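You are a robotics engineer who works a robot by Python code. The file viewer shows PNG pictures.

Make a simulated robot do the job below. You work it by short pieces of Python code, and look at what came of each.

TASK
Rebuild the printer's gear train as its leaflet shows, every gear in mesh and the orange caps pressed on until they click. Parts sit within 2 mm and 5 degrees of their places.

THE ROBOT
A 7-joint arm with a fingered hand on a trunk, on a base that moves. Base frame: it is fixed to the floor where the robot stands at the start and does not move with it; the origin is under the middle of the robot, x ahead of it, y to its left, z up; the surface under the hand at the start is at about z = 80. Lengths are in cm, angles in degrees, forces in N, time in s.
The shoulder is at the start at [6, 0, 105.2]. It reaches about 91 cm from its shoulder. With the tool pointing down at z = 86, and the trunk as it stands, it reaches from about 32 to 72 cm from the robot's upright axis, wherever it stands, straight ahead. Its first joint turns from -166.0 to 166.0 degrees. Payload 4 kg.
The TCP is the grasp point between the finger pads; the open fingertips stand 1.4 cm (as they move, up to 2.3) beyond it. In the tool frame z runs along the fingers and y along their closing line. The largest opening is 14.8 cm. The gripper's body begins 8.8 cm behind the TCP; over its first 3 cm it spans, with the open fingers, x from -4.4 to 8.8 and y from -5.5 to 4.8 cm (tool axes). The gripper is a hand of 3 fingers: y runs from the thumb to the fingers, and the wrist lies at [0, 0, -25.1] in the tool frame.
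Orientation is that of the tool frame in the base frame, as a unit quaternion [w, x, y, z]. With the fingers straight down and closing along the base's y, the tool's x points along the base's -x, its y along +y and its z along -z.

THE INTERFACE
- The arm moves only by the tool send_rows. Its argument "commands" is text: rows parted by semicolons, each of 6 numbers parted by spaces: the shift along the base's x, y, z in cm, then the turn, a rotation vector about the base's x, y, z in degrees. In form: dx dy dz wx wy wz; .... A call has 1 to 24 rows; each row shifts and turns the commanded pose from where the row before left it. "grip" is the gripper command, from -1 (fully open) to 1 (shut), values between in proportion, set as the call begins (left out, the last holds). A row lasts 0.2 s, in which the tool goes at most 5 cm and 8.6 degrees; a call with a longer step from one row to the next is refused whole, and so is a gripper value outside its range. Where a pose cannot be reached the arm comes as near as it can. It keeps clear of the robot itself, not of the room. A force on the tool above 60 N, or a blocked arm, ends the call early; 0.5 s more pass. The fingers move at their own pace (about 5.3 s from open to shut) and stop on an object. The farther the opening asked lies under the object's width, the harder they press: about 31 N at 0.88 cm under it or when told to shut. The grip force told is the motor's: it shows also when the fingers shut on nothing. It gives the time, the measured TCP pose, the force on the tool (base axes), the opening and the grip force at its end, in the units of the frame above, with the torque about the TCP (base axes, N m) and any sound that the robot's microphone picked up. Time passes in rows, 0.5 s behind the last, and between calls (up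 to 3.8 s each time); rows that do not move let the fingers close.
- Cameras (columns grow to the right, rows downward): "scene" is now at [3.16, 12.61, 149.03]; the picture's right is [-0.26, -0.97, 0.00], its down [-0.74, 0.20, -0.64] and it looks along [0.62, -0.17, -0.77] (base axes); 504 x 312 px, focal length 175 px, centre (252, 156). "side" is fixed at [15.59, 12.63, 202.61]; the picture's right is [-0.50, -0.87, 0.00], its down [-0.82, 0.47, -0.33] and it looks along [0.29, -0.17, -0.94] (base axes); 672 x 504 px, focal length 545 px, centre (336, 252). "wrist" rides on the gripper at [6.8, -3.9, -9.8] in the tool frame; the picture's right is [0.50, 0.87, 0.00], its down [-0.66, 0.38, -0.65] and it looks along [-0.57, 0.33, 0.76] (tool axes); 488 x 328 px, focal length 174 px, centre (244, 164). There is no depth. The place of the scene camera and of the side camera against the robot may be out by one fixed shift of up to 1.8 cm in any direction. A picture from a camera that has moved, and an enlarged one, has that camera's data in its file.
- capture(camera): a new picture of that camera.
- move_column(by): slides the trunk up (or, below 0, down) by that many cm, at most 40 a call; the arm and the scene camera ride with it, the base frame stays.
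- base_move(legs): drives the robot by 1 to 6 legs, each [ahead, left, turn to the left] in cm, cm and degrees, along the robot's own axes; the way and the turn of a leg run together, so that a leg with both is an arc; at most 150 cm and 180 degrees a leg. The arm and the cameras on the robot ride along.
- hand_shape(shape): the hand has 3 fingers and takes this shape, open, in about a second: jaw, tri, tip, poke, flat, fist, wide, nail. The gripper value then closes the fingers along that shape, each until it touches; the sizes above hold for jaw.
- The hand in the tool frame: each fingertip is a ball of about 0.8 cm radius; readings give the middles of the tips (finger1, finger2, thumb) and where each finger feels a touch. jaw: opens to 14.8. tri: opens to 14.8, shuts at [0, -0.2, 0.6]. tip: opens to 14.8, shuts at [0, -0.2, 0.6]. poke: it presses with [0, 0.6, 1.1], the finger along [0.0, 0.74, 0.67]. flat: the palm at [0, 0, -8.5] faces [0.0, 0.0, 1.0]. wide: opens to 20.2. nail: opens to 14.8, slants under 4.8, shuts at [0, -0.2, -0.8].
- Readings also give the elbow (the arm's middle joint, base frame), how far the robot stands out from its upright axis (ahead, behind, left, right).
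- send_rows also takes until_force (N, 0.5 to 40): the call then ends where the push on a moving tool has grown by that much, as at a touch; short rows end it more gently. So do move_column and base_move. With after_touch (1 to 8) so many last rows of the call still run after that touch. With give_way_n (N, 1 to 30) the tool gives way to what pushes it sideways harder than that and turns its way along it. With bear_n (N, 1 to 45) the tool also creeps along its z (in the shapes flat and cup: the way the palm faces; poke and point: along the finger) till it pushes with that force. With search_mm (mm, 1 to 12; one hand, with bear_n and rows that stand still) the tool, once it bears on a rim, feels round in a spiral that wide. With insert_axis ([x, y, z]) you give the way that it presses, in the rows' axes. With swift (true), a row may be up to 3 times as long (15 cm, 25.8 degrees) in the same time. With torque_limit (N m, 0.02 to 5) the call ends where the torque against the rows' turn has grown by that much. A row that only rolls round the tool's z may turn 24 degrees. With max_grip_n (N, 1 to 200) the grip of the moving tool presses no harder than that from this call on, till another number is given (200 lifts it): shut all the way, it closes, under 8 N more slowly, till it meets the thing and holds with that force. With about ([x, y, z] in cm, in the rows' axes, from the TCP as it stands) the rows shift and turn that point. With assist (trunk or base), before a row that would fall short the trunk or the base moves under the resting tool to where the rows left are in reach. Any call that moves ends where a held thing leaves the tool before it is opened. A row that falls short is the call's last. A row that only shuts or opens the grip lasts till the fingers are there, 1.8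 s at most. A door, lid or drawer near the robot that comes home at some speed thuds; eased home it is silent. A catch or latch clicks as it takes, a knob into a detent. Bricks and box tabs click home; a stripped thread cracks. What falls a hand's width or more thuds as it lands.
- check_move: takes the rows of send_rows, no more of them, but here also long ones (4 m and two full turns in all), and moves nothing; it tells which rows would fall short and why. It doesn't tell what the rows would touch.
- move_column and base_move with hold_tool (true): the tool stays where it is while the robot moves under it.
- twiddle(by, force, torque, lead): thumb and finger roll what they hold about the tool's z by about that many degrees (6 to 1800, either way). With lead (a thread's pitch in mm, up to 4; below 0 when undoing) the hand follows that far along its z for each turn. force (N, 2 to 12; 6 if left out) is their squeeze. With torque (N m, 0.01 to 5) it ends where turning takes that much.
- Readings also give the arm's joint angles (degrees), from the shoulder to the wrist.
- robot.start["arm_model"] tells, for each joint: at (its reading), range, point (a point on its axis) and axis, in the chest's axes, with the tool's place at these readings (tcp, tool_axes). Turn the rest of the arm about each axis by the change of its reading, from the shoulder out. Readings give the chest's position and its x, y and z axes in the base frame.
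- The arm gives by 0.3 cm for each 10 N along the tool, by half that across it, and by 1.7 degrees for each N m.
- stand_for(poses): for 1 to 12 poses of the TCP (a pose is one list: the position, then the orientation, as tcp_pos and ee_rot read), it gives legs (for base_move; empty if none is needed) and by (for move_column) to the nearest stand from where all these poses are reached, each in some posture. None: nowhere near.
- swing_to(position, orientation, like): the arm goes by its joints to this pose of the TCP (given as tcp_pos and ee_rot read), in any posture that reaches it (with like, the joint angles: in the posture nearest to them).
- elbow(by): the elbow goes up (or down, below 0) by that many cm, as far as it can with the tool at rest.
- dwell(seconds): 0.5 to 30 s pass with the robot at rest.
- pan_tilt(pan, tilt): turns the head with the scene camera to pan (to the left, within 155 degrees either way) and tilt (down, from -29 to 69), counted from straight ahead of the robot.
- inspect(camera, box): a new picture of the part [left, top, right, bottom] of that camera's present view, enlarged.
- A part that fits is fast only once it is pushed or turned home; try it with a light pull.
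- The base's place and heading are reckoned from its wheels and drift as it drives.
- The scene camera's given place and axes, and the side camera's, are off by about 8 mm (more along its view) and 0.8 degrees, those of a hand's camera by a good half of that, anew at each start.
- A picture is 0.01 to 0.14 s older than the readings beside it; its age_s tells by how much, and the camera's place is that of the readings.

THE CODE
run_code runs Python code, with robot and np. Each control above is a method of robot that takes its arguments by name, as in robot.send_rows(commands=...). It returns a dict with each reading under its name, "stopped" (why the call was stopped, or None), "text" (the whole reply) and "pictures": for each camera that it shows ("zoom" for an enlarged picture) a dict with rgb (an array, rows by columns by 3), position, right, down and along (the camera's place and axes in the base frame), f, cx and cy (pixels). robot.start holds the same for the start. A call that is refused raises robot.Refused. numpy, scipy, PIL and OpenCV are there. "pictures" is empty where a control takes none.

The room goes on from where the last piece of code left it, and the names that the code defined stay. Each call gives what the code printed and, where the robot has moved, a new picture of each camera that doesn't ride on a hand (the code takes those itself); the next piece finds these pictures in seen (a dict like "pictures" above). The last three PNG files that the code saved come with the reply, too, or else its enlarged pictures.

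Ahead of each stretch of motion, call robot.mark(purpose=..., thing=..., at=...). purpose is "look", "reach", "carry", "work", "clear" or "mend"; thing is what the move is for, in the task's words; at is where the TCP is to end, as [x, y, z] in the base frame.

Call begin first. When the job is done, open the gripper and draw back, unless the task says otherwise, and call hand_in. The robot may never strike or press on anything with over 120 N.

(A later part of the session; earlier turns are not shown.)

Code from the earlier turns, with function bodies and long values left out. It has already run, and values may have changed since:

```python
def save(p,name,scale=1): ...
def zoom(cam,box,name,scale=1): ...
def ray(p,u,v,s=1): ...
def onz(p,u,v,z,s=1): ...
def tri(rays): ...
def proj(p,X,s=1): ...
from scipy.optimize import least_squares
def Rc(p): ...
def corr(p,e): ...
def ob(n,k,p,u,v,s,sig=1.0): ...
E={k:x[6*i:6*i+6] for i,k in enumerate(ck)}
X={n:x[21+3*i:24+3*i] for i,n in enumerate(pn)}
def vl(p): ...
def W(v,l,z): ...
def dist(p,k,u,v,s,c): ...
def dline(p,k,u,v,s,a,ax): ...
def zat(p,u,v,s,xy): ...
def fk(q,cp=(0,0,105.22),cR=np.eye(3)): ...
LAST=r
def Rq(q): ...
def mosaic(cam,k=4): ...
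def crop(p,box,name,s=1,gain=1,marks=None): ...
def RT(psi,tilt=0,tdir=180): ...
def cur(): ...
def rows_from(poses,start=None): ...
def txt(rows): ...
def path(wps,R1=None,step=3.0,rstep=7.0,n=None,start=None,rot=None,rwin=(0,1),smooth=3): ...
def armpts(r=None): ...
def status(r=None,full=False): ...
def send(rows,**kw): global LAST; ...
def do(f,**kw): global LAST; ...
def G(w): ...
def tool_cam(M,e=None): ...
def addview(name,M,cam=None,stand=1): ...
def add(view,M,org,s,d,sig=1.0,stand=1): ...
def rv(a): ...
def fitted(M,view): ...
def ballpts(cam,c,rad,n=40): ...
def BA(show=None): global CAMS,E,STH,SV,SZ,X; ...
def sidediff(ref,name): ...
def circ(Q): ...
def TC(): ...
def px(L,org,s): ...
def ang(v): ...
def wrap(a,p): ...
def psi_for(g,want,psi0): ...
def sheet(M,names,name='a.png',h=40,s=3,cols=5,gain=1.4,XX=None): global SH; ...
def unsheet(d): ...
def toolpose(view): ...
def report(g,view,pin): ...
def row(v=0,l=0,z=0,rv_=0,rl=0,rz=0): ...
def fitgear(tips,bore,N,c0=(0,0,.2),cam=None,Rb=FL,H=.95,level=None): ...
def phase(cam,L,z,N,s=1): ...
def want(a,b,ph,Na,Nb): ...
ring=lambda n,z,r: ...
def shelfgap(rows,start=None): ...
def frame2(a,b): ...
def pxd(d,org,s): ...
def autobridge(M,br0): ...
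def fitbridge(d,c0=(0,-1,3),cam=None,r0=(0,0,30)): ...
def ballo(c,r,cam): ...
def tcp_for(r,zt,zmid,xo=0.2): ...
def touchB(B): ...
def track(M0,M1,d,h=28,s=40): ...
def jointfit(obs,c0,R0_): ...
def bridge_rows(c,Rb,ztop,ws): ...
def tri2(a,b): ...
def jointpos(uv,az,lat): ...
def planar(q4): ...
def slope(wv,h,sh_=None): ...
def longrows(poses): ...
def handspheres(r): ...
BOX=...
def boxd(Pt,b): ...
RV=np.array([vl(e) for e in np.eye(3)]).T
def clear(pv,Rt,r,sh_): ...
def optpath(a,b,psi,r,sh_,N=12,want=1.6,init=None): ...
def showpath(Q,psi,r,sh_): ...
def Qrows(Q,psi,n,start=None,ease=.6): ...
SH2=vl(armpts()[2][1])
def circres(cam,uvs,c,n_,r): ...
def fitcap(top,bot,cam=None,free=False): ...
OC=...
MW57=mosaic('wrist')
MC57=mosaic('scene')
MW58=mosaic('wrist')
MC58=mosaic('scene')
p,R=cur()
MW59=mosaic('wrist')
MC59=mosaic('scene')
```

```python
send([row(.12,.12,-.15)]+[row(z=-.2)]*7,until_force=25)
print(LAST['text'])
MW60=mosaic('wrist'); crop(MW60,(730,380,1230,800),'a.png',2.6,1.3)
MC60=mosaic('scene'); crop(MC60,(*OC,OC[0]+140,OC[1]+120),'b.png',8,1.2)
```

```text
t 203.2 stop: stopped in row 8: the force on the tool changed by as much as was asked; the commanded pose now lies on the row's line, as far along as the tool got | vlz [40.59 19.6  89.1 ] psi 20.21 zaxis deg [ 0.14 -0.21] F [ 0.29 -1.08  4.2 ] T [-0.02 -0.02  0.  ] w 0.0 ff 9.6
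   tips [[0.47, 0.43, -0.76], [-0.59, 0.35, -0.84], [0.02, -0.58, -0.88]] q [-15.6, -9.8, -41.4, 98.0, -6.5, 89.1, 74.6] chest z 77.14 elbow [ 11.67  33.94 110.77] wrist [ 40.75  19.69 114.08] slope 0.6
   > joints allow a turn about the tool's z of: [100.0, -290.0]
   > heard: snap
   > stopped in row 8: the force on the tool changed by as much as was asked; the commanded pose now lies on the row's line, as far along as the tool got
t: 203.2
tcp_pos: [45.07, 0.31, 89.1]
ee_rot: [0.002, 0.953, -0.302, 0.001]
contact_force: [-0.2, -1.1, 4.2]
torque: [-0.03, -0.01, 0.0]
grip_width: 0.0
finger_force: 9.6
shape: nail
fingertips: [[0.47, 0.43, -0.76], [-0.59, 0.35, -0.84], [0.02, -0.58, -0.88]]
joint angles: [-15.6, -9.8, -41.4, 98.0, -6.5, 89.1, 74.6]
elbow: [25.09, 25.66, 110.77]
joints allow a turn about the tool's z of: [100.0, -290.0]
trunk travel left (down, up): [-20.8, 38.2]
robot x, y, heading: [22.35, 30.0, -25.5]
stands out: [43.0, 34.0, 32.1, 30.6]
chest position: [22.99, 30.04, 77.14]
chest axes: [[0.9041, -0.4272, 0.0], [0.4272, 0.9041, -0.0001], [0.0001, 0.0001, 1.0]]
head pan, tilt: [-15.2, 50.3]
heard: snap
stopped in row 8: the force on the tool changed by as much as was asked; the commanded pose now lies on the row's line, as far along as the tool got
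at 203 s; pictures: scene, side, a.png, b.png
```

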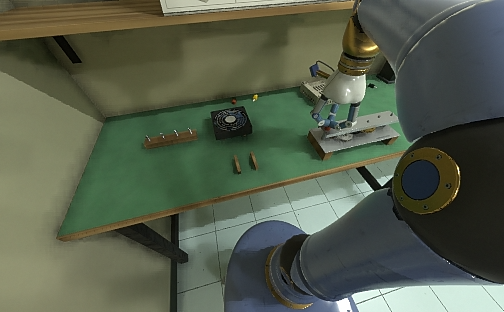

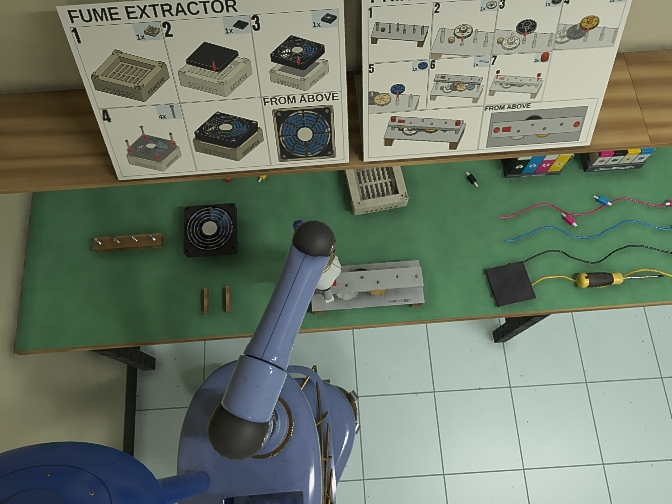

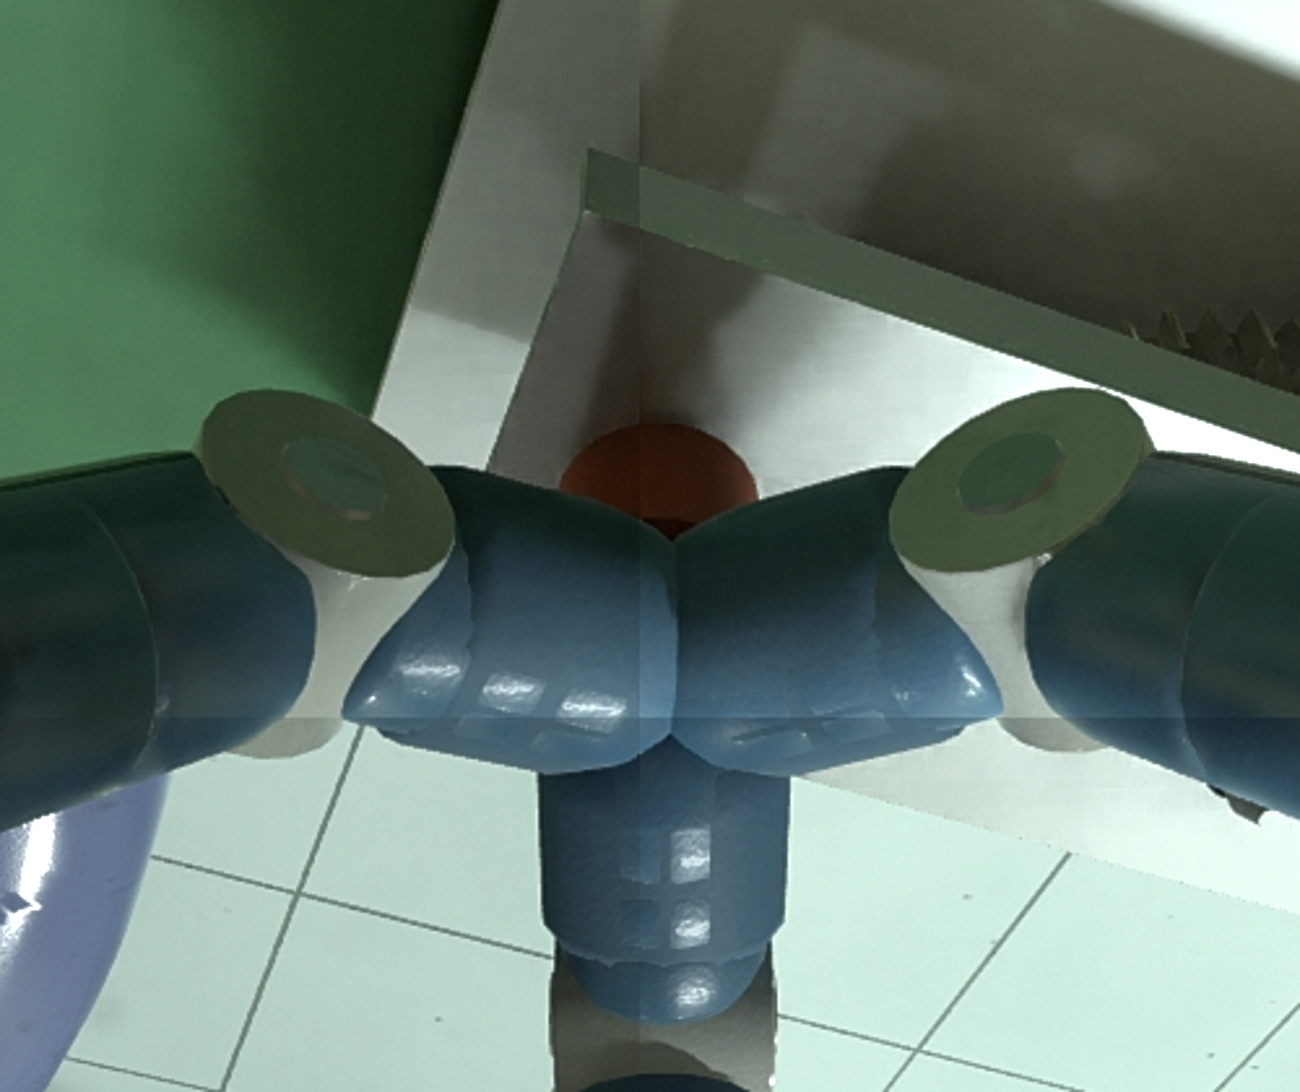

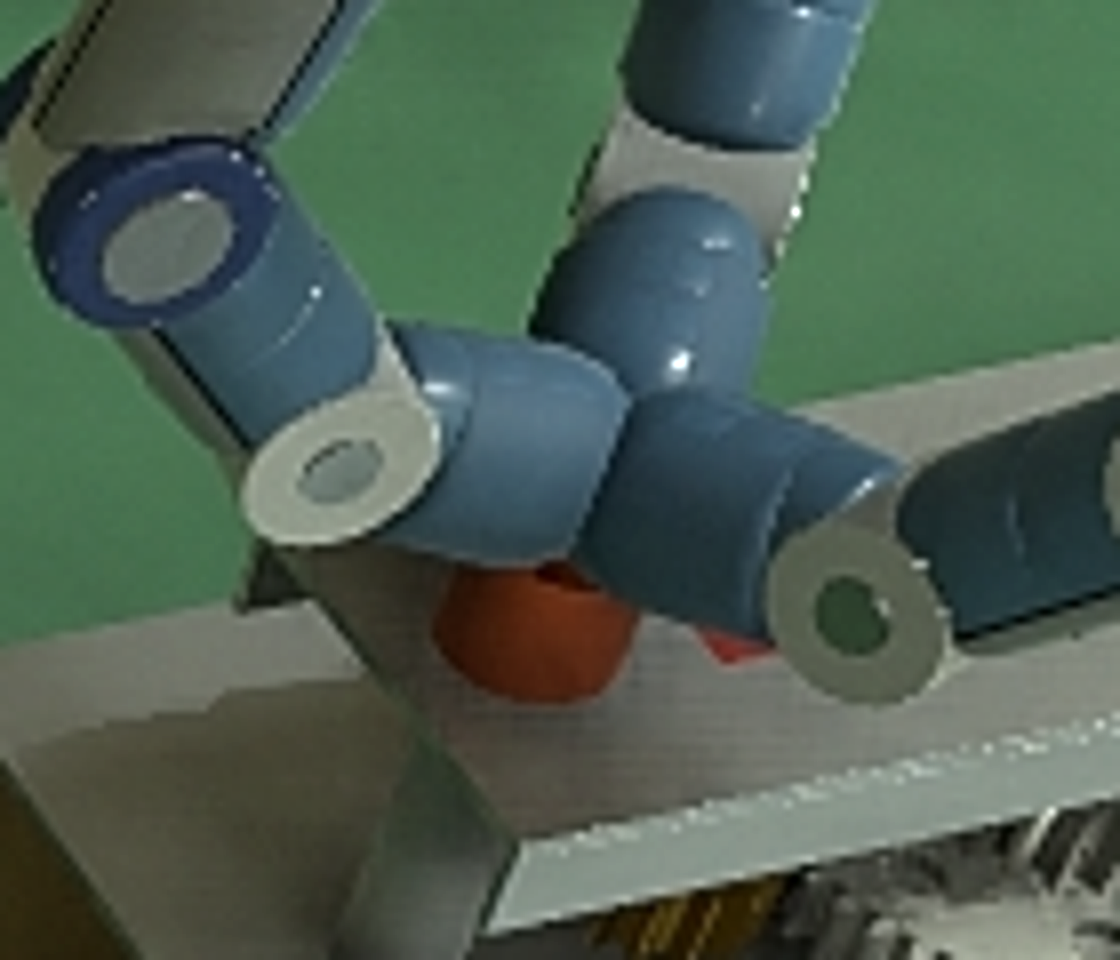

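```python
p,R=cur()
robot.mark(purpose='work',thing='orange cap',at=[p[0],p[1],87.85])
send([row(0,-.05,.2),row(0,-.05,.05),row(),row()],grip=G(2.3))
if LAST['grip_width']>1.9:
    send([row(z=-.45),row(z=-.55),row(z=-.35),row(z=-.1)],until_force=4)
    MW61=mosaic('wrist'); crop(MW61,(730,380,1230,800),'a.png',2.0,1.3)
    if not LAST['stopped']:
        send([row(),row()],grip=1,max_grip_n=9)
        MC61=mosaic('scene'); crop(MC61,(*OC,OC[0]+140,OC[1]+120),'b.png',8,1.2)
        send([row(z=.08),row(z=.08),row(z=.06),row(),row(),row()],until_force=5)
        MC62=mosaic('scene'); crop(MC62,(*OC,OC[0]+140,OC[1]+120),'c.png',8,1.2)
```

```text
t 204.2 stop: None | vlz [40.74 19.62 89.03] psi 20.21 zaxis deg [ 0.03 -0.23] F [-0.58  0.06  0.7 ] T [ 0.   -0.01  0.02] w 2.16 ff 0.1
   tips [[1.68, 0.99, -0.83], [-1.73, 0.9, -0.75], [-0.02, -1.91, -0.92]] q [-15.6, -9.7, -41.4, 97.9, -6.5, 89.3, 74.6] chest z 77.16 elbow [ 11.67  33.94 110.77] wrist [ 40.81  19.69 114.12] slope 0.6
   > mean force: [0.17, 0.43, -0.04]
   > joints allow a turn about the tool's z of: [100.0, -290.0]
t 205.4 stop: None | vlz [40.67 19.58 87.72] psi 20.21 zaxis deg [ 0.03 -0.23] F [0.31 0.04 0.2 ] T [ 0.    0.   -0.03] w 2.25 ff 0.1
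   tips [[1.68, 0.99, -0.83], [-1.69, 1.02, -0.81], [-0.02, -1.91, -0.92]] q [-15.3, -9.8, -41.4, 100.6, -6.5, 86.7, 74.6] chest z 77.16 elbow [ 11.34  33.72 110.8 ] wrist [ 40.83  19.63 112.64] slope 3.2
   > touch: [-, -, [-0.1, -1.36, 0.03]]
   > joints allow a turn about the tool's z of: [100.0, -290.0]
t 206.7 stop: None | vlz [40.66 19.59 87.68] psi 20.21 zaxis deg [ 0.03 -0.23] F [-1.06  0.6   0.1 ] T [0.02 0.05 0.04] w 1.13 ff 8.1
   tips [[1.07, 0.67, -0.93], [-1.08, 0.73, -0.76], [-0.04, -1.37, -0.81]] q [-15.3, -9.9, -41.4, 100.7, -6.6, 86.7, 74.6] chest z 77.16 elbow [ 11.19  33.71 111.08] wrist [ 40.78  19.62 112.62] slope 3.2
   > mean force: [0.03, 0.42, 0.64]
   > touch: [[0.68, 0.3, -0.98], [-0.77, 0.25, -0.82], [-0.03, -0.82, -0.79]]
   > joints allow a turn about the tool's z of: [100.0, -290.0]
t 208.1 stop: stopped in row 4: the force on the tool changed by as much as was asked; the commanded pose now lies on the row's line, as far along as the tool got | vlz [40.66 19.59 87.68] psi 20.21 zaxis deg [ 0.03 -0.23] F [-0.86 -0.52 -0.7 ] T [-0.02 -0.01 -0.01] w 1.11 ff 8.8
   tips [[1.07, 0.67, -0.93], [-1.22, 0.69, -0.83], [-0.04, -1.37, -0.81]] q [-15.2, -9.9, -41.3, 100.7, -6.6, 86.7, 74.6] chest z 77.17 elbow [ 11.19  33.71 111.08] wrist [ 40.79  19.62 112.63] slope 3.2
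   > touch: [[0.75, 0.25, -0.9], [-0.79, 0.26, -0.84], [0.07, -0.89, -0.93]]
   > joints allow a turn about the tool's z of: [100.0, -290.0]
   > stopped in row 4: the force on the tool changed by as much as was asked; the commanded pose now lies on the row's line, as far along as the tool got
at 208 s; pictures: scene, side, a.png, b.png, c.png
```

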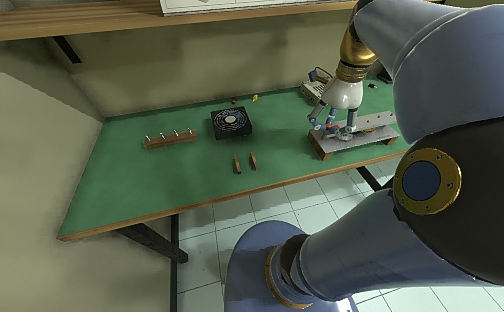

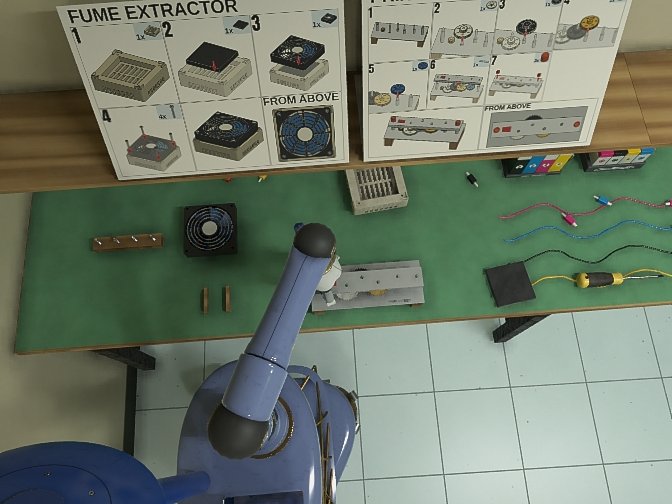

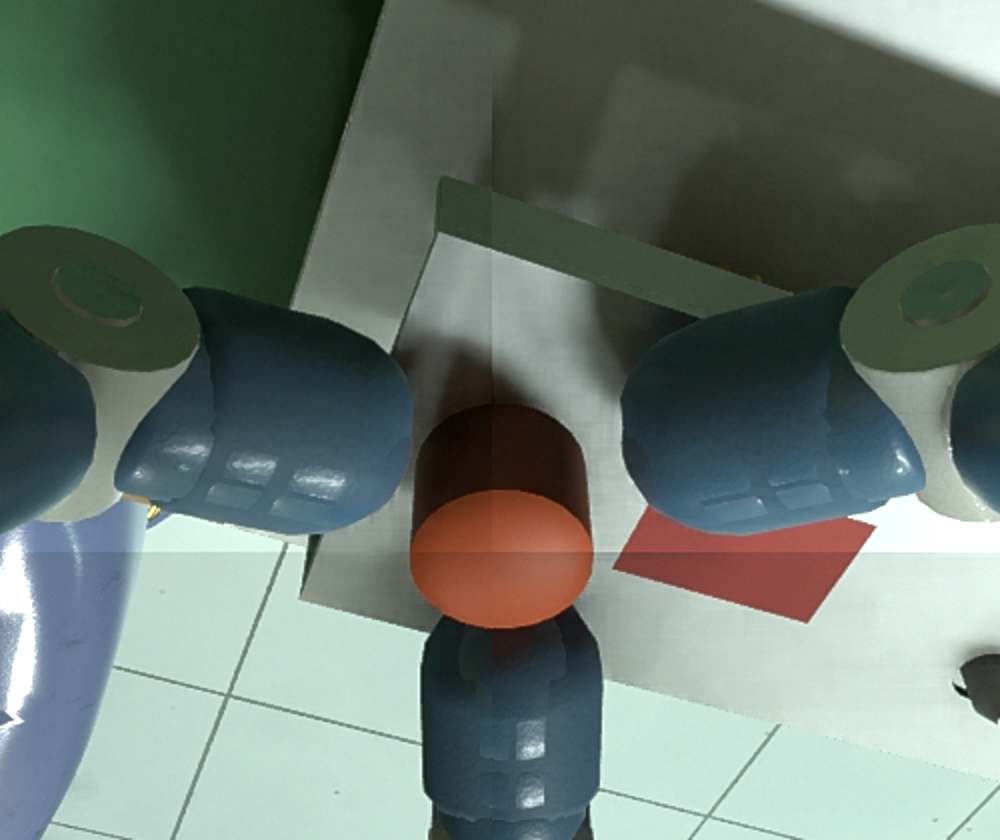

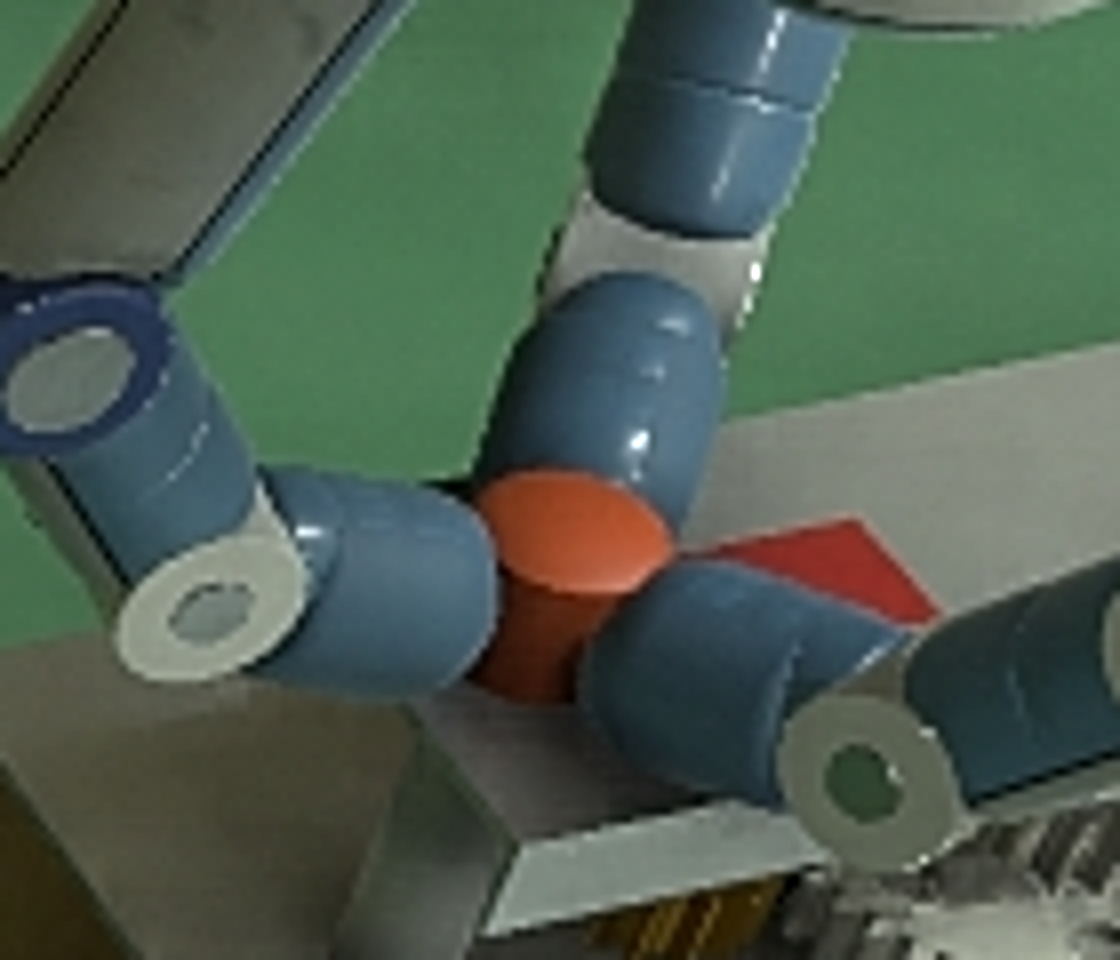

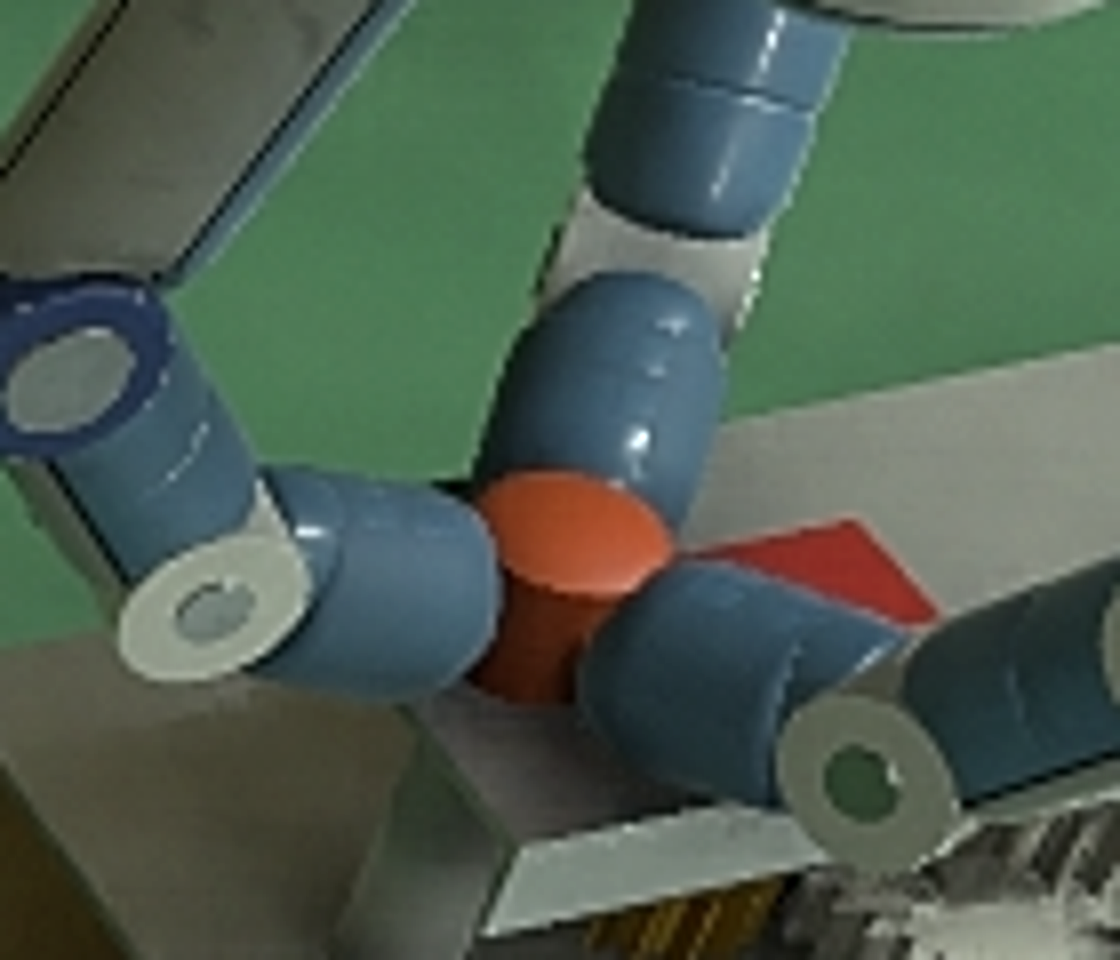

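```python
c62=corr(MC62,E['scene']); uv=np.ravel(proj(c62,X['cap2'])); O2c=(int(uv[0]-40),int(uv[1]-25)); print(O2c)
crop(MC62,(*O2c,O2c[0]+150,O2c[1]+80),'a.png',9,1.3,marks=[uv])
BOX['wall']=((76.6,-50,0),(90,100,200)); BOX['fan']=((51.3,38.05,79),(63.45,50.2,83.95))
CAP=np.array([71.53,40.38])
def capgap(pv,Rt,r):
    S=handspheres(r); nl=np.array([[(r-.5)*np.cos(a),(r-.5)*np.sin(a),-.15,.22] for a in np.radians([-90,30,150])]); S=np.vstack([S,nl]); Pt=pv+S[:,:3]@(RV@Rt).T
    q=np.c_[np.hypot(*(Pt[:,:2]-CAP).T)-.8,Pt[:,2]-81.32]; return (np.linalg.norm(np.maximum(q,0),axis=1)+np.minimum(q.max(1),0)-S[:,3]).min()
def optpath2(init,psi,r):
    a,b=init[0],init[-1]; sc=np.array([1,1,1,.22])
    full=lambda x:np.vstack([a,x.reshape(-1,4),b])
    def res(x):
        Q=full(x); rr=list((np.diff(Q,2,axis=0)*sc).ravel()*.8)+list((np.diff(Q,axis=0)*sc*np.linspace(.12,.5,len(Q)-1)[:,None]).ravel())
        for q in np.vstack([Q[1:-1],(Q[1:]+Q[:-1])/2]):
            Rt=RT(psi,q[3],180); c=clear(q[:3],Rt,r,SH2); wf=np.interp(q[3],[10,30],[1.2,1.9])
            rr+=[3*max(0,w_-c[k]) for k,w_ in dict(fan=wf,wall=1.2,plug=1.3,shelf=1.4,table=.1).items()]+[4*max(0,.7-capgap(q[:3],Rt,r))]
        return np.array(rr)
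    return full(least_squares(res,init[1:-1].ravel(),max_nfev=40).x)
init=np.array([[52,33,90.5,45],[56,34,90,48],[60,35,89.2,48],[64,36,88,45],[67.5,37,86.6,41],[70,38,85.2,36],[71.8,39,84,31],[72.6,39.6,83,26],[72.7,40,82.1,21],[72.5,40.2,81.4,16],[72.1,40.3,80.8,11],[71.8,40.35,80.45,6.5],[71.5,40.38,80.2,2.5]])
Q2=optpath2(init,120,2.8); showpath(Q2,120,2.8,SH2); print([round(capgap(q[:3],RT(120,q[3],180),2.8),2) for q in Q2])
```

```text
(896, 377)
[52.  33.  90.5 45. ] {'D': 37.4, 'slope': 5.1, 'wz': 108.2}
[56.08 33.   89.21 43.84] {'D': 39.2, 'slope': 11.2, 'wz': 107.3}
[59.95 33.03 87.97 42.63] {'D': 41.4, 'slope': 14.3, 'wz': 106.4}
[63.45 33.11 86.82 41.27] {'fan': 3.7, 'table': 3.9, 'D': 43.8, 'slope': 15.8, 'wz': 105.7}
[66.48 33.27 85.77 39.67] {'fan': 3.5, 'shelf': 3.8, 'table': 3.0, 'D': 46.1, 'slope': 16.4, 'wz': 105.1}
[68.96 33.55 84.81 37.65] {'fan': 3.1, 'plug': 3.5, 'shelf': 2.6, 'table': 2.2, 'D': 48.4, 'slope': 16.0, 'wz': 104.7}
[70.85 34.   83.94 34.98] {'fan': 2.6, 'wall': 3.5, 'plug': 1.8, 'shelf': 2.4, 'table': 1.5, 'D': 50.7, 'slope': 15.0, 'wz': 104.5}
[72.14 34.67 83.08 31.26] {'fan': 2.1, 'wall': 2.0, 'plug': 1.2, 'shelf': 1.8, 'table': 1.0, 'D': 52.9, 'slope': 13.3, 'wz': 104.5}
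[72.84 35.6  82.08 25.94] {'fan': 1.6, 'wall': 1.1, 'plug': 1.2, 'shelf': 1.3, 'table': 0.5, 'D': 55.3, 'slope': 11.0, 'wz': 104.6}
[72.84 37.55 81.15 17.3 ] {'fan': 1.0, 'wall': 0.7, 'plug': 1.1, 'shelf': 1.0, 'table': 0.2, 'D': 58.6, 'slope': 6.7, 'wz': 105.1}
[72.1  39.17 80.96  8.86] {'fan': 0.9, 'wall': 0.8, 'plug': 1.5, 'shelf': 1.2, 'table': 0.4, 'D': 61.4, 'slope': 1.5, 'wz': 105.8}
[71.52 39.98 80.79  3.8 ] {'fan': 0.9, 'wall': 0.9, 'plug': 2.0, 'shelf': 1.2, 'table': 0.5, 'wallw': 2.7, 'D': 62.9, 'slope': -1.7, 'wz': 105.8}
[71.5  40.38 80.2   2.5 ] {'fan': 0.7, 'wall': 0.8, 'plug': 2.2, 'shelf': 1.7, 'table': -0.0, 'wallw': 2.2, 'D': 63.2, 'slope': -1.7, 'wz': 105.3}
[np.float64(20.9), np.float64(16.85), np.float64(13.11), np.float64(9.88), np.float64(7.33), np.float64(5.51), np.float64(4.29), np.float64(3.34), np.float64(2.34), np.float64(1.06), np.float64(0.67), np.float64(0.8), np.float64(1.1)]
at 208 s; pictures: a.png
```

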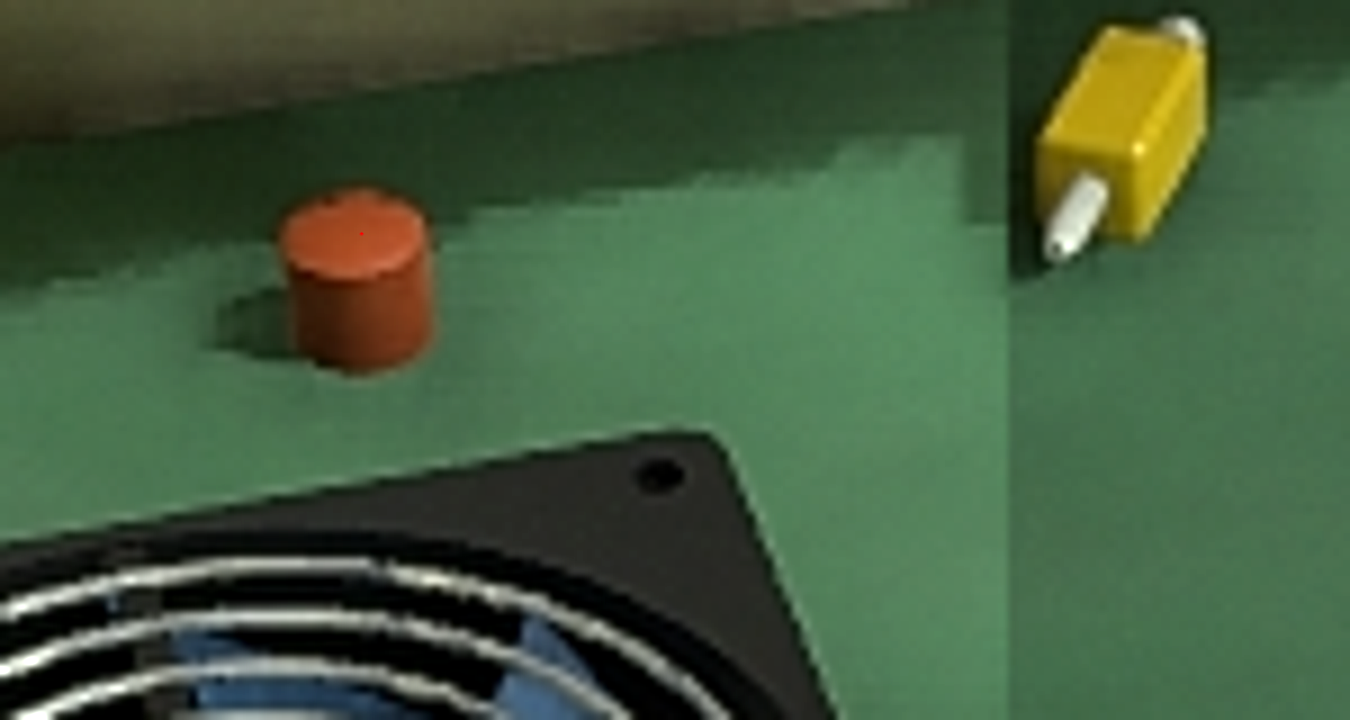

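```python
for uv,z in [((1040,143),81.25),((1138,152),81.25),((1205,37),81.25),((1110,28),81.25),((1140,241),80.07),((1055,250),80.65),((355,234),81.3),((659,475),83.85),((700,428),83.85),((0,541),83.85)]: print(vl(onz(c62,*px(uv,O2c,9),z)))
CAP=np.array([71.55,40.42])
BOX['plug']=((70.7,29.6,79),(74.6,32.55,81.3)); BOX['plugtip']=((69.8,31.5,79),(71.3,32.95,80.9))
def optpath2(init,psi,r,capw=4):
    a,b=init[0],init[-1]; sc=np.array([1,1,1,.22])
    full=lambda x:np.vstack([a,x.reshape(-1,4),b])
    def res(x):
        Q=full(x); rr=list((np.diff(Q,2,axis=0)*sc).ravel()*.9)+list((np.diff(Q,axis=0)*sc*np.linspace(.12,.5,len(Q)-1)[:,None]).ravel())
        for q in np.vstack([Q[1:-1],(Q[1:]+Q[:-1])/2]):
            Rt=RT(psi,q[3],180); c=clear(q[:3],Rt,r,SH2); wf=np.interp(q[3],[10,30],[1.2,1.9])
            rr+=[3*max(0,w_-c[k]) for k,w_ in dict(fan=wf,wall=1.3,plug=1.3,plugtip=1.3,shelf=1.4).items()]+[capw*max(0,.7-capgap(q[:3],Rt,r)),8*max(0,np.interp(q[3],[3,8,25],[.1,.55,.8])-c['table'])]
        return np.array(rr)
    return full(least_squares(res,init[1:-1].ravel(),max_nfev=40).x)
init=Q2.copy(); init[-1]=[71.5,40.42,80.2,2.2]
Q2=optpath2(init,120,2.8); showpath(Q2,120,2.8,SH2); print(np.array([capgap(q[:3],RT(120,q[3],180),2.8) for q in Q2]))
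```

```text
[71.14 32.69 81.25]
[70.65 31.69 81.25]
[72.66 30.31 81.25]
[73.15 31.29 81.25]
[70.72 31.65 80.07]
[69.97 32.85 80.65]
[71.55 40.4  81.3 ]
[62.66 38.94 83.85]
[63.3  38.37 83.85]
[63.47 45.37 83.85]
[52.  33.  90.5 45. ] {'D': 37.4, 'slope': 5.1, 'wz': 108.2}
[55.72 32.89 89.25 44.53] {'D': 38.8, 'slope': 10.7, 'wz': 107.1}
[59.28 32.82 88.05 43.91] {'D': 40.5, 'slope': 14.7, 'wz': 106.1}
[62.54 32.81 86.92 43.  ] {'table': 3.8, 'D': 42.4, 'slope': 16.6, 'wz': 105.3}
[65.42 32.88 85.87 41.6 ] {'fan': 3.9, 'table': 2.9, 'D': 44.6, 'slope': 17.5, 'wz': 104.6}
[67.86 33.08 84.9  39.5 ] {'fan': 3.6, 'shelf': 3.6, 'table': 2.1, 'D': 46.8, 'slope': 17.4, 'wz': 104.3}
[69.83 33.45 84.01 36.41] {'fan': 3.2, 'plug': 3.2, 'shelf': 2.8, 'plugtip': 2.6, 'table': 1.5, 'D': 49.3, 'slope': 16.3, 'wz': 104.2}
[71.31 34.04 83.17 31.93] {'fan': 2.6, 'wall': 2.9, 'plug': 2.0, 'shelf': 2.0, 'plugtip': 1.4, 'table': 1.0, 'D': 52.0, 'slope': 14.1, 'wz': 104.5}
[72.27 34.96 82.34 25.51] {'fan': 1.9, 'wall': 1.6, 'plug': 1.5, 'shelf': 1.2, 'plugtip': 1.4, 'table': 0.8, 'D': 55.1, 'slope': 10.8, 'wz': 105.0}
[72.56 36.48 81.54 16.04] {'fan': 1.1, 'wall': 0.9, 'plug': 1.1, 'shelf': 0.7, 'plugtip': 2.3, 'table': 0.6, 'D': 59.1, 'slope': 5.4, 'wz': 105.7}
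[72.15 38.57 81.18  9.35] {'fan': 0.9, 'wall': 0.7, 'plug': 1.5, 'shelf': 1.1, 'plugtip': 2.8, 'table': 0.6, 'D': 61.4, 'slope': 1.4, 'wz': 105.9}
[71.61 39.87 80.87  5.16] {'fan': 0.8, 'wall': 0.9, 'plug': 2.3, 'shelf': 1.2, 'plugtip': 2.9, 'table': 0.5, 'wallw': 3.2, 'D': 62.5, 'slope': -0.7, 'wz': 105.9}
[71.5  40.42 80.2   2.2 ] {'fan': 0.7, 'wall': 0.8, 'plug': 2.6, 'shelf': 1.7, 'plugtip': 3.0, 'table': -0.0, 'wallw': 2.1, 'D': 63.3, 'slope': -2.0, 'wz': 105.3}
[20.92 17.23 13.77 10.71  8.16  6.17  4.68  3.62  2.67  1.41  0.57  0.73  1.09]
at 208 s; pictures: none, as the robot has not moved
```

```python
from scipy.interpolate import PchipInterpolator
def Q5rows(Q,n,ease=.5,start=None,sc=(1,1,1,.25,.3)):
    Q=np.array(Q,float); s=np.r_[0,np.cumsum(np.linalg.norm(np.diff(Q,axis=0)*sc,axis=1))]; cs_=PchipInterpolator(s/s[-1],Q)
    t=np.arange(1,n+1)/n; u=(1-ease)*t+ease*(3*t*t-2*t**3); QQ=cs_(u)
    return rows_from([(W(*q[:3]),RT(q[4],q[3],180)) for q in QQ],start),QQ
def show5(QQ,r):
    for q in QQ:
        c=clear(q[:3],RT(q[4],q[3],180),r,SH2); c['cap']=capgap(q[:3],RT(q[4],q[3],180),r); print(q,{k:round(float(v),1) for k,v in c.items() if v<3.5 or k in('D','slope','wz')})
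p,R=cur(); pv=vl(p)
BOX['frame']=((35.5,-3.2,79),(45.6,21.8,88.95))
Qin=[[*pv,0,20.2],[pv[0],pv[1],89.4,0,20.2],[41,20.6,91.6,3,30],[44.5,26.5,92.6,22,68],[52,32,90.6,40,108],[59.6,32.9,88.0,43.3,119],[66,33.1,85.85,40.6,120],[70.3,33.7,84.0,35.7,120]]
rows,QQ=Q5rows(Qin,24,ease=.75); show5(QQ,2.8); print(np.linalg.norm(rows[:,:3],axis=1).max(),np.linalg.norm(rows[:,3:],axis=1).max())
Qend=np.array([[70.3,33.7,84.0,35.7,120],[71.7,34.4,83.1,31.5,120],[72.45,35.3,82.15,25.7,120],[72.6,37.0,81.3,16.8,120],[72.1,38.9,80.95,9.2,120],[71.62,39.95,80.65,4.6,120],[71.5,40.42,80.2,2.2,120]])
_,QQe=Q5rows(Qend,16); show5(QQe,2.8)
```

```text
[40.66 19.59 88.56  0.   20.2 ] {'frame': -0.5, 'D': 48.5, 'slope': 1.8, 'wz': 113.7}
[40.66 19.59 89.61  0.03 20.3 ] {'frame': 0.6, 'D': 49.3, 'slope': -0.1, 'wz': 114.7}
[40.76 19.91 90.73  0.95 23.53] {'frame': 1.7, 'D': 49.8, 'slope': -2.1, 'wz': 115.8}
[40.98 20.55 91.57  2.85 29.58] {'frame': 2.4, 'D': 50.0, 'slope': -3.6, 'wz': 116.6}
[41.29 21.29 91.88  5.14 35.32] {'frame': 2.6, 'D': 49.5, 'slope': -4.1, 'wz': 116.9}
[41.76 22.27 92.14  8.26 41.88] {'frame': 2.8, 'D': 48.9, 'slope': -4.5, 'wz': 117.0}
[42.41 23.45 92.36 12.06 49.14] {'frame': 2.9, 'D': 48.0, 'slope': -4.7, 'wz': 116.9}
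[43.2  24.75 92.52 16.28 56.9 ] {'frame': 3.1, 'D': 46.9, 'slope': -4.6, 'wz': 116.6}
[44.12 26.04 92.59 20.49 64.91] {'frame': 3.3, 'D': 45.8, 'slope': -4.2, 'wz': 116.1}
[45.15 27.25 92.56 24.44 73.13] {'D': 44.6, 'slope': -3.5, 'wz': 115.4}
[46.37 28.55 92.32 28.64 81.96] {'D': 43.3, 'slope': -2.2, 'wz': 114.4}
[47.8  29.83 91.92 32.78 90.83] {'D': 41.8, 'slope': -0.2, 'wz': 113.0}
[49.42 30.95 91.4  36.45 99.01] {'D': 40.6, 'slope': 2.2, 'wz': 111.6}
[ 51.22  31.78  90.83  39.22 105.79] {'D': 39.8, 'slope': 4.8, 'wz': 110.3}
[ 53.31  32.26  90.19  40.99 111.03] {'D': 39.6, 'slope': 7.6, 'wz': 109.1}
[ 55.91  32.61  89.29  42.43 115.61] {'D': 39.8, 'slope': 10.8, 'wz': 107.8}
[ 58.6   32.84  88.34  43.22 118.51] {'D': 40.5, 'slope': 13.7, 'wz': 106.6}
[ 61.06  32.96  87.52  43.1  119.37] {'D': 41.7, 'slope': 15.5, 'wz': 105.8}
[ 63.39  33.01  86.76  42.15 119.81] {'D': 43.3, 'slope': 16.4, 'wz': 105.4}
[ 65.46  33.07  86.05  40.94 119.99] {'table': 3.1, 'D': 45.0, 'slope': 16.8, 'wz': 105.0}
[ 67.18  33.2   85.38  39.64 120.  ] {'table': 2.6, 'D': 46.5, 'slope': 16.8, 'wz': 104.7}
[ 68.57  33.39  84.79  38.09 120.  ] {'fan': 3.3, 'shelf': 2.9, 'table': 2.1, 'D': 47.9, 'slope': 16.5, 'wz': 104.5}
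[ 69.61  33.57  84.32  36.69 120.  ] {'fan': 3.1, 'shelf': 2.6, 'plugtip': 2.9, 'table': 1.8, 'D': 49.1, 'slope': 16.0, 'wz': 104.4}
[ 70.3  33.7  84.   35.7 120. ] {'fan': 2.9, 'plug': 2.9, 'shelf': 2.6, 'plugtip': 2.3, 'table': 1.5, 'D': 49.9, 'slope': 15.6, 'wz': 104.4}
2.8559438668381047 9.788135656660154
[ 70.67  33.84  83.81  34.91 120.  ] {'fan': 2.8, 'plug': 2.6, 'shelf': 2.5, 'plugtip': 2.0, 'table': 1.4, 'D': 50.5, 'slope': 15.3, 'wz': 104.4}
[ 71.09  34.03  83.56  33.79 120.  ] {'fan': 2.6, 'wall': 3.2, 'plug': 2.2, 'shelf': 2.3, 'plugtip': 1.7, 'table': 1.2, 'D': 51.2, 'slope': 14.8, 'wz': 104.4}
[ 71.52  34.27  83.25  32.3  120.  ] {'fan': 2.4, 'wall': 2.7, 'plug': 2.0, 'shelf': 2.0, 'plugtip': 1.4, 'table': 1.1, 'D': 52.0, 'slope': 14.1, 'wz': 104.5}
[ 71.9   34.57  82.9   30.43 120.  ] {'fan': 2.1, 'wall': 2.2, 'plug': 1.9, 'shelf': 1.8, 'plugtip': 1.3, 'table': 0.9, 'D': 53.0, 'slope': 13.3, 'wz': 104.5, 'cap': 3.2}
[ 72.26  34.93  82.49  28.04 120.  ] {'fan': 1.9, 'wall': 1.7, 'plug': 1.7, 'shelf': 1.5, 'plugtip': 1.4, 'table': 0.7, 'D': 54.1, 'slope': 12.2, 'wz': 104.6, 'cap': 2.8}
[ 72.46  35.36  82.11  25.38 120.  ] {'fan': 1.6, 'wall': 1.4, 'plug': 1.3, 'shelf': 1.3, 'plugtip': 1.7, 'table': 0.5, 'D': 55.2, 'slope': 10.9, 'wz': 104.8, 'cap': 2.3}
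[ 72.54  35.86  81.78  22.51 120.  ] {'fan': 1.3, 'wall': 1.2, 'plug': 1.1, 'shelf': 1.0, 'plugtip': 2.1, 'table': 0.4, 'D': 56.4, 'slope': 9.5, 'wz': 105.0, 'cap': 1.9}
[ 72.58  36.44  81.5   19.51 120.  ] {'fan': 1.0, 'wall': 1.0, 'plug': 1.1, 'shelf': 0.9, 'plugtip': 2.3, 'table': 0.4, 'D': 57.6, 'slope': 7.9, 'wz': 105.2, 'cap': 1.4}
[ 72.6   37.04  81.29  16.61 120.  ] {'fan': 0.9, 'wall': 0.9, 'plug': 1.1, 'shelf': 0.9, 'plugtip': 2.4, 'table': 0.3, 'D': 58.7, 'slope': 6.2, 'wz': 105.3, 'cap': 1.1}
[ 72.5   37.68  81.16  13.95 120.  ] {'fan': 0.9, 'wall': 0.8, 'plug': 1.2, 'shelf': 0.9, 'plugtip': 2.7, 'table': 0.3, 'D': 59.7, 'slope': 4.6, 'wz': 105.5, 'cap': 0.8}
[ 72.3   38.33  81.06  11.47 120.  ] {'fan': 0.8, 'wall': 0.8, 'plug': 1.3, 'shelf': 1.0, 'plugtip': 2.7, 'table': 0.4, 'D': 60.5, 'slope': 3.2, 'wz': 105.7, 'cap': 0.6}
[ 72.09  38.92  80.95   9.12 120.  ] {'fan': 0.8, 'wall': 0.8, 'plug': 1.6, 'shelf': 1.2, 'plugtip': 2.7, 'table': 0.4, 'D': 61.3, 'slope': 1.8, 'wz': 105.7, 'cap': 0.5}
[ 71.85  39.43  80.83   6.93 120.  ] {'fan': 0.8, 'wall': 0.8, 'plug': 1.9, 'shelf': 1.3, 'plugtip': 2.8, 'table': 0.4, 'D': 62.0, 'slope': 0.5, 'wz': 105.7, 'cap': 0.6}
[ 71.65  39.86  80.69   5.01 120.  ] {'fan': 0.8, 'wall': 0.9, 'plug': 2.2, 'shelf': 1.3, 'plugtip': 2.8, 'table': 0.3, 'wallw': 3.1, 'D': 62.5, 'slope': -0.6, 'wz': 105.7, 'cap': 0.7}
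[ 71.55  40.19  80.47   3.42 120.  ] {'fan': 0.8, 'wall': 0.8, 'plug': 2.4, 'shelf': 1.5, 'plugtip': 2.9, 'table': 0.2, 'wallw': 2.5, 'D': 63.0, 'slope': -1.4, 'wz': 105.5, 'cap': 0.9}
[ 71.5   40.42  80.2    2.2  120.  ] {'fan': 0.7, 'wall': 0.8, 'plug': 2.6, 'shelf': 1.7, 'plugtip': 3.0, 'table': -0.0, 'wallw': 2.1, 'D': 63.3, 'slope': -2.0, 'wz': 105.3, 'cap': 1.1}
at 208 s; pictures: none, as the robot has not moved
```

```python
rows,QQ=Q5rows(Qin,23,ease=.6,sc=(1,1,1.6,.42,.48)); rows=np.vstack([row(),rows]); print(np.linalg.norm(rows[:,:3],axis=1),np.linalg.norm(rows[:,3:],axis=1).max())
r=robot.check_move(commands=txt(rows)); print(r['text'])
if 'every row' in r['text'] and np.linalg.norm(rows[:,3:],axis=1).max()<8.55:
    robot.mark(purpose='reach',thing='orange cap',at=list(W(71.5,40.42,80.2)))
    send(rows,grip=G(4.0))
    MW63=mosaic('wrist'); crop(MW63,(0,0,1952,1312),'a.png',0.7,1.3)
    MC63=mosaic('scene'); crop(MC63,(600,0,1500,700),'b.png',1.5,1.2)
```

```text
[0.   1.07 1.07 1.16 0.97 0.83 1.07 1.28 1.42 1.48 1.46 1.59 1.74 1.84 1.93 2.01 2.62 3.19 3.04 2.96 2.64 2.13 1.71 1.28] 9.034375016058803
every row is in reach
fingertips at the last pose, as now bent (base frame): [[78.3, 1.3, 85.1], [77.5, -0.9, 85.1], [76.5, 1.0, 83.8]]
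at 208 s; pictures: scene, side
```

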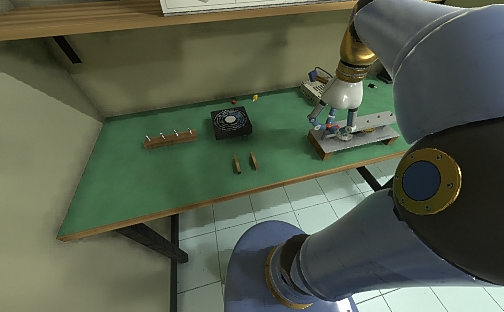

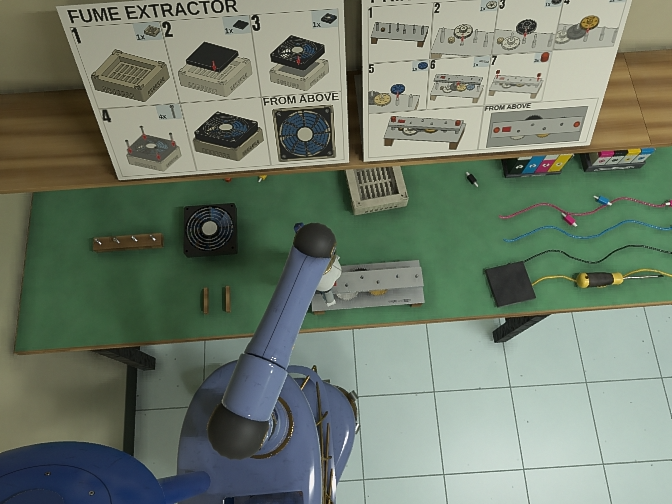

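```python
rows,QQ=Q5rows(Qin,23,ease=.42,sc=(1,1,1.6,.42,.48)); rows[0,2]-=.1; rows=np.vstack([row(z=.1),rows]); print(np.linalg.norm(rows[:,3:],axis=1).max())
r=robot.check_move(commands=txt(rows)); print(r['text'])
if 'every row' in r['text'] and np.linalg.norm(rows[:,3:],axis=1).max()<8.55:
    p,R=cur(); robot.mark(purpose='clear',thing='orange cap',at=list(p))
    send([row()],grip=G(2.2))
    robot.mark(purpose='reach',thing='orange cap',at=list(W(71.5,40.42,80.2)))
    send(rows,grip=G(4.0))
    MW63=mosaic('wrist'); crop(MW63,(0,0,1952,1312),'a.png',0.7,1.3)
    MC63=mosaic('scene'); crop(MC63,(600,0,1500,700),'b.png',1.5,1.2)
```

```text
8.412477347167279
every row is in reach
fingertips at the last pose, as now bent (base frame): [[78.3, 1.3, 85.1], [77.5, -0.9, 85.1], [76.5, 0.9, 83.9]]
t 209.3 stop: None | vlz [40.66 19.59 87.75] psi 20.21 zaxis deg [ 0.03 -0.23] F [-0.04  0.09 -0.1 ] T [ 0.03 -0.01 -0.01] w 2.21 ff 0.1
   tips [[1.61, 0.98, -0.91], [-1.73, 1.02, -0.79], [0.0, -1.91, -0.87]] q [-15.2, -9.9, -41.3, 100.5, -6.6, 86.8, 74.6] chest z 77.16 elbow [ 11.19  33.71 111.08] wrist [ 40.77  19.62 112.74] slope 3.0
   > mean force: [0.02, -0.32, -0.42]
   > joints allow a turn about the tool's z of: [100.0, -290.0]
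t 214.6 stop: None | vlz [70.4  33.38 84.04] psi 115.05 zaxis deg [33.31 -0.05] F [-0.73 -0.57  0.4 ] T [0.02 0.02 0.01] w 3.93 ff 0.1
   tips [[2.4, 1.43, -0.77], [-2.4, 1.34, -0.81], [0.03, -2.76, -0.84]] q [-44.7, 19.6, -62.5, 94.4, 34.8, 44.4, -29.0] chest z 77.17 elbow [ 25.19  43.57 108.44] wrist [ 55.96  33.53 104.4 ] slope 13.1
   > joints allow a turn about the tool's z of: [220.0, -160.0]
at 215 s; pictures: scene, side, a.png, b.png
```

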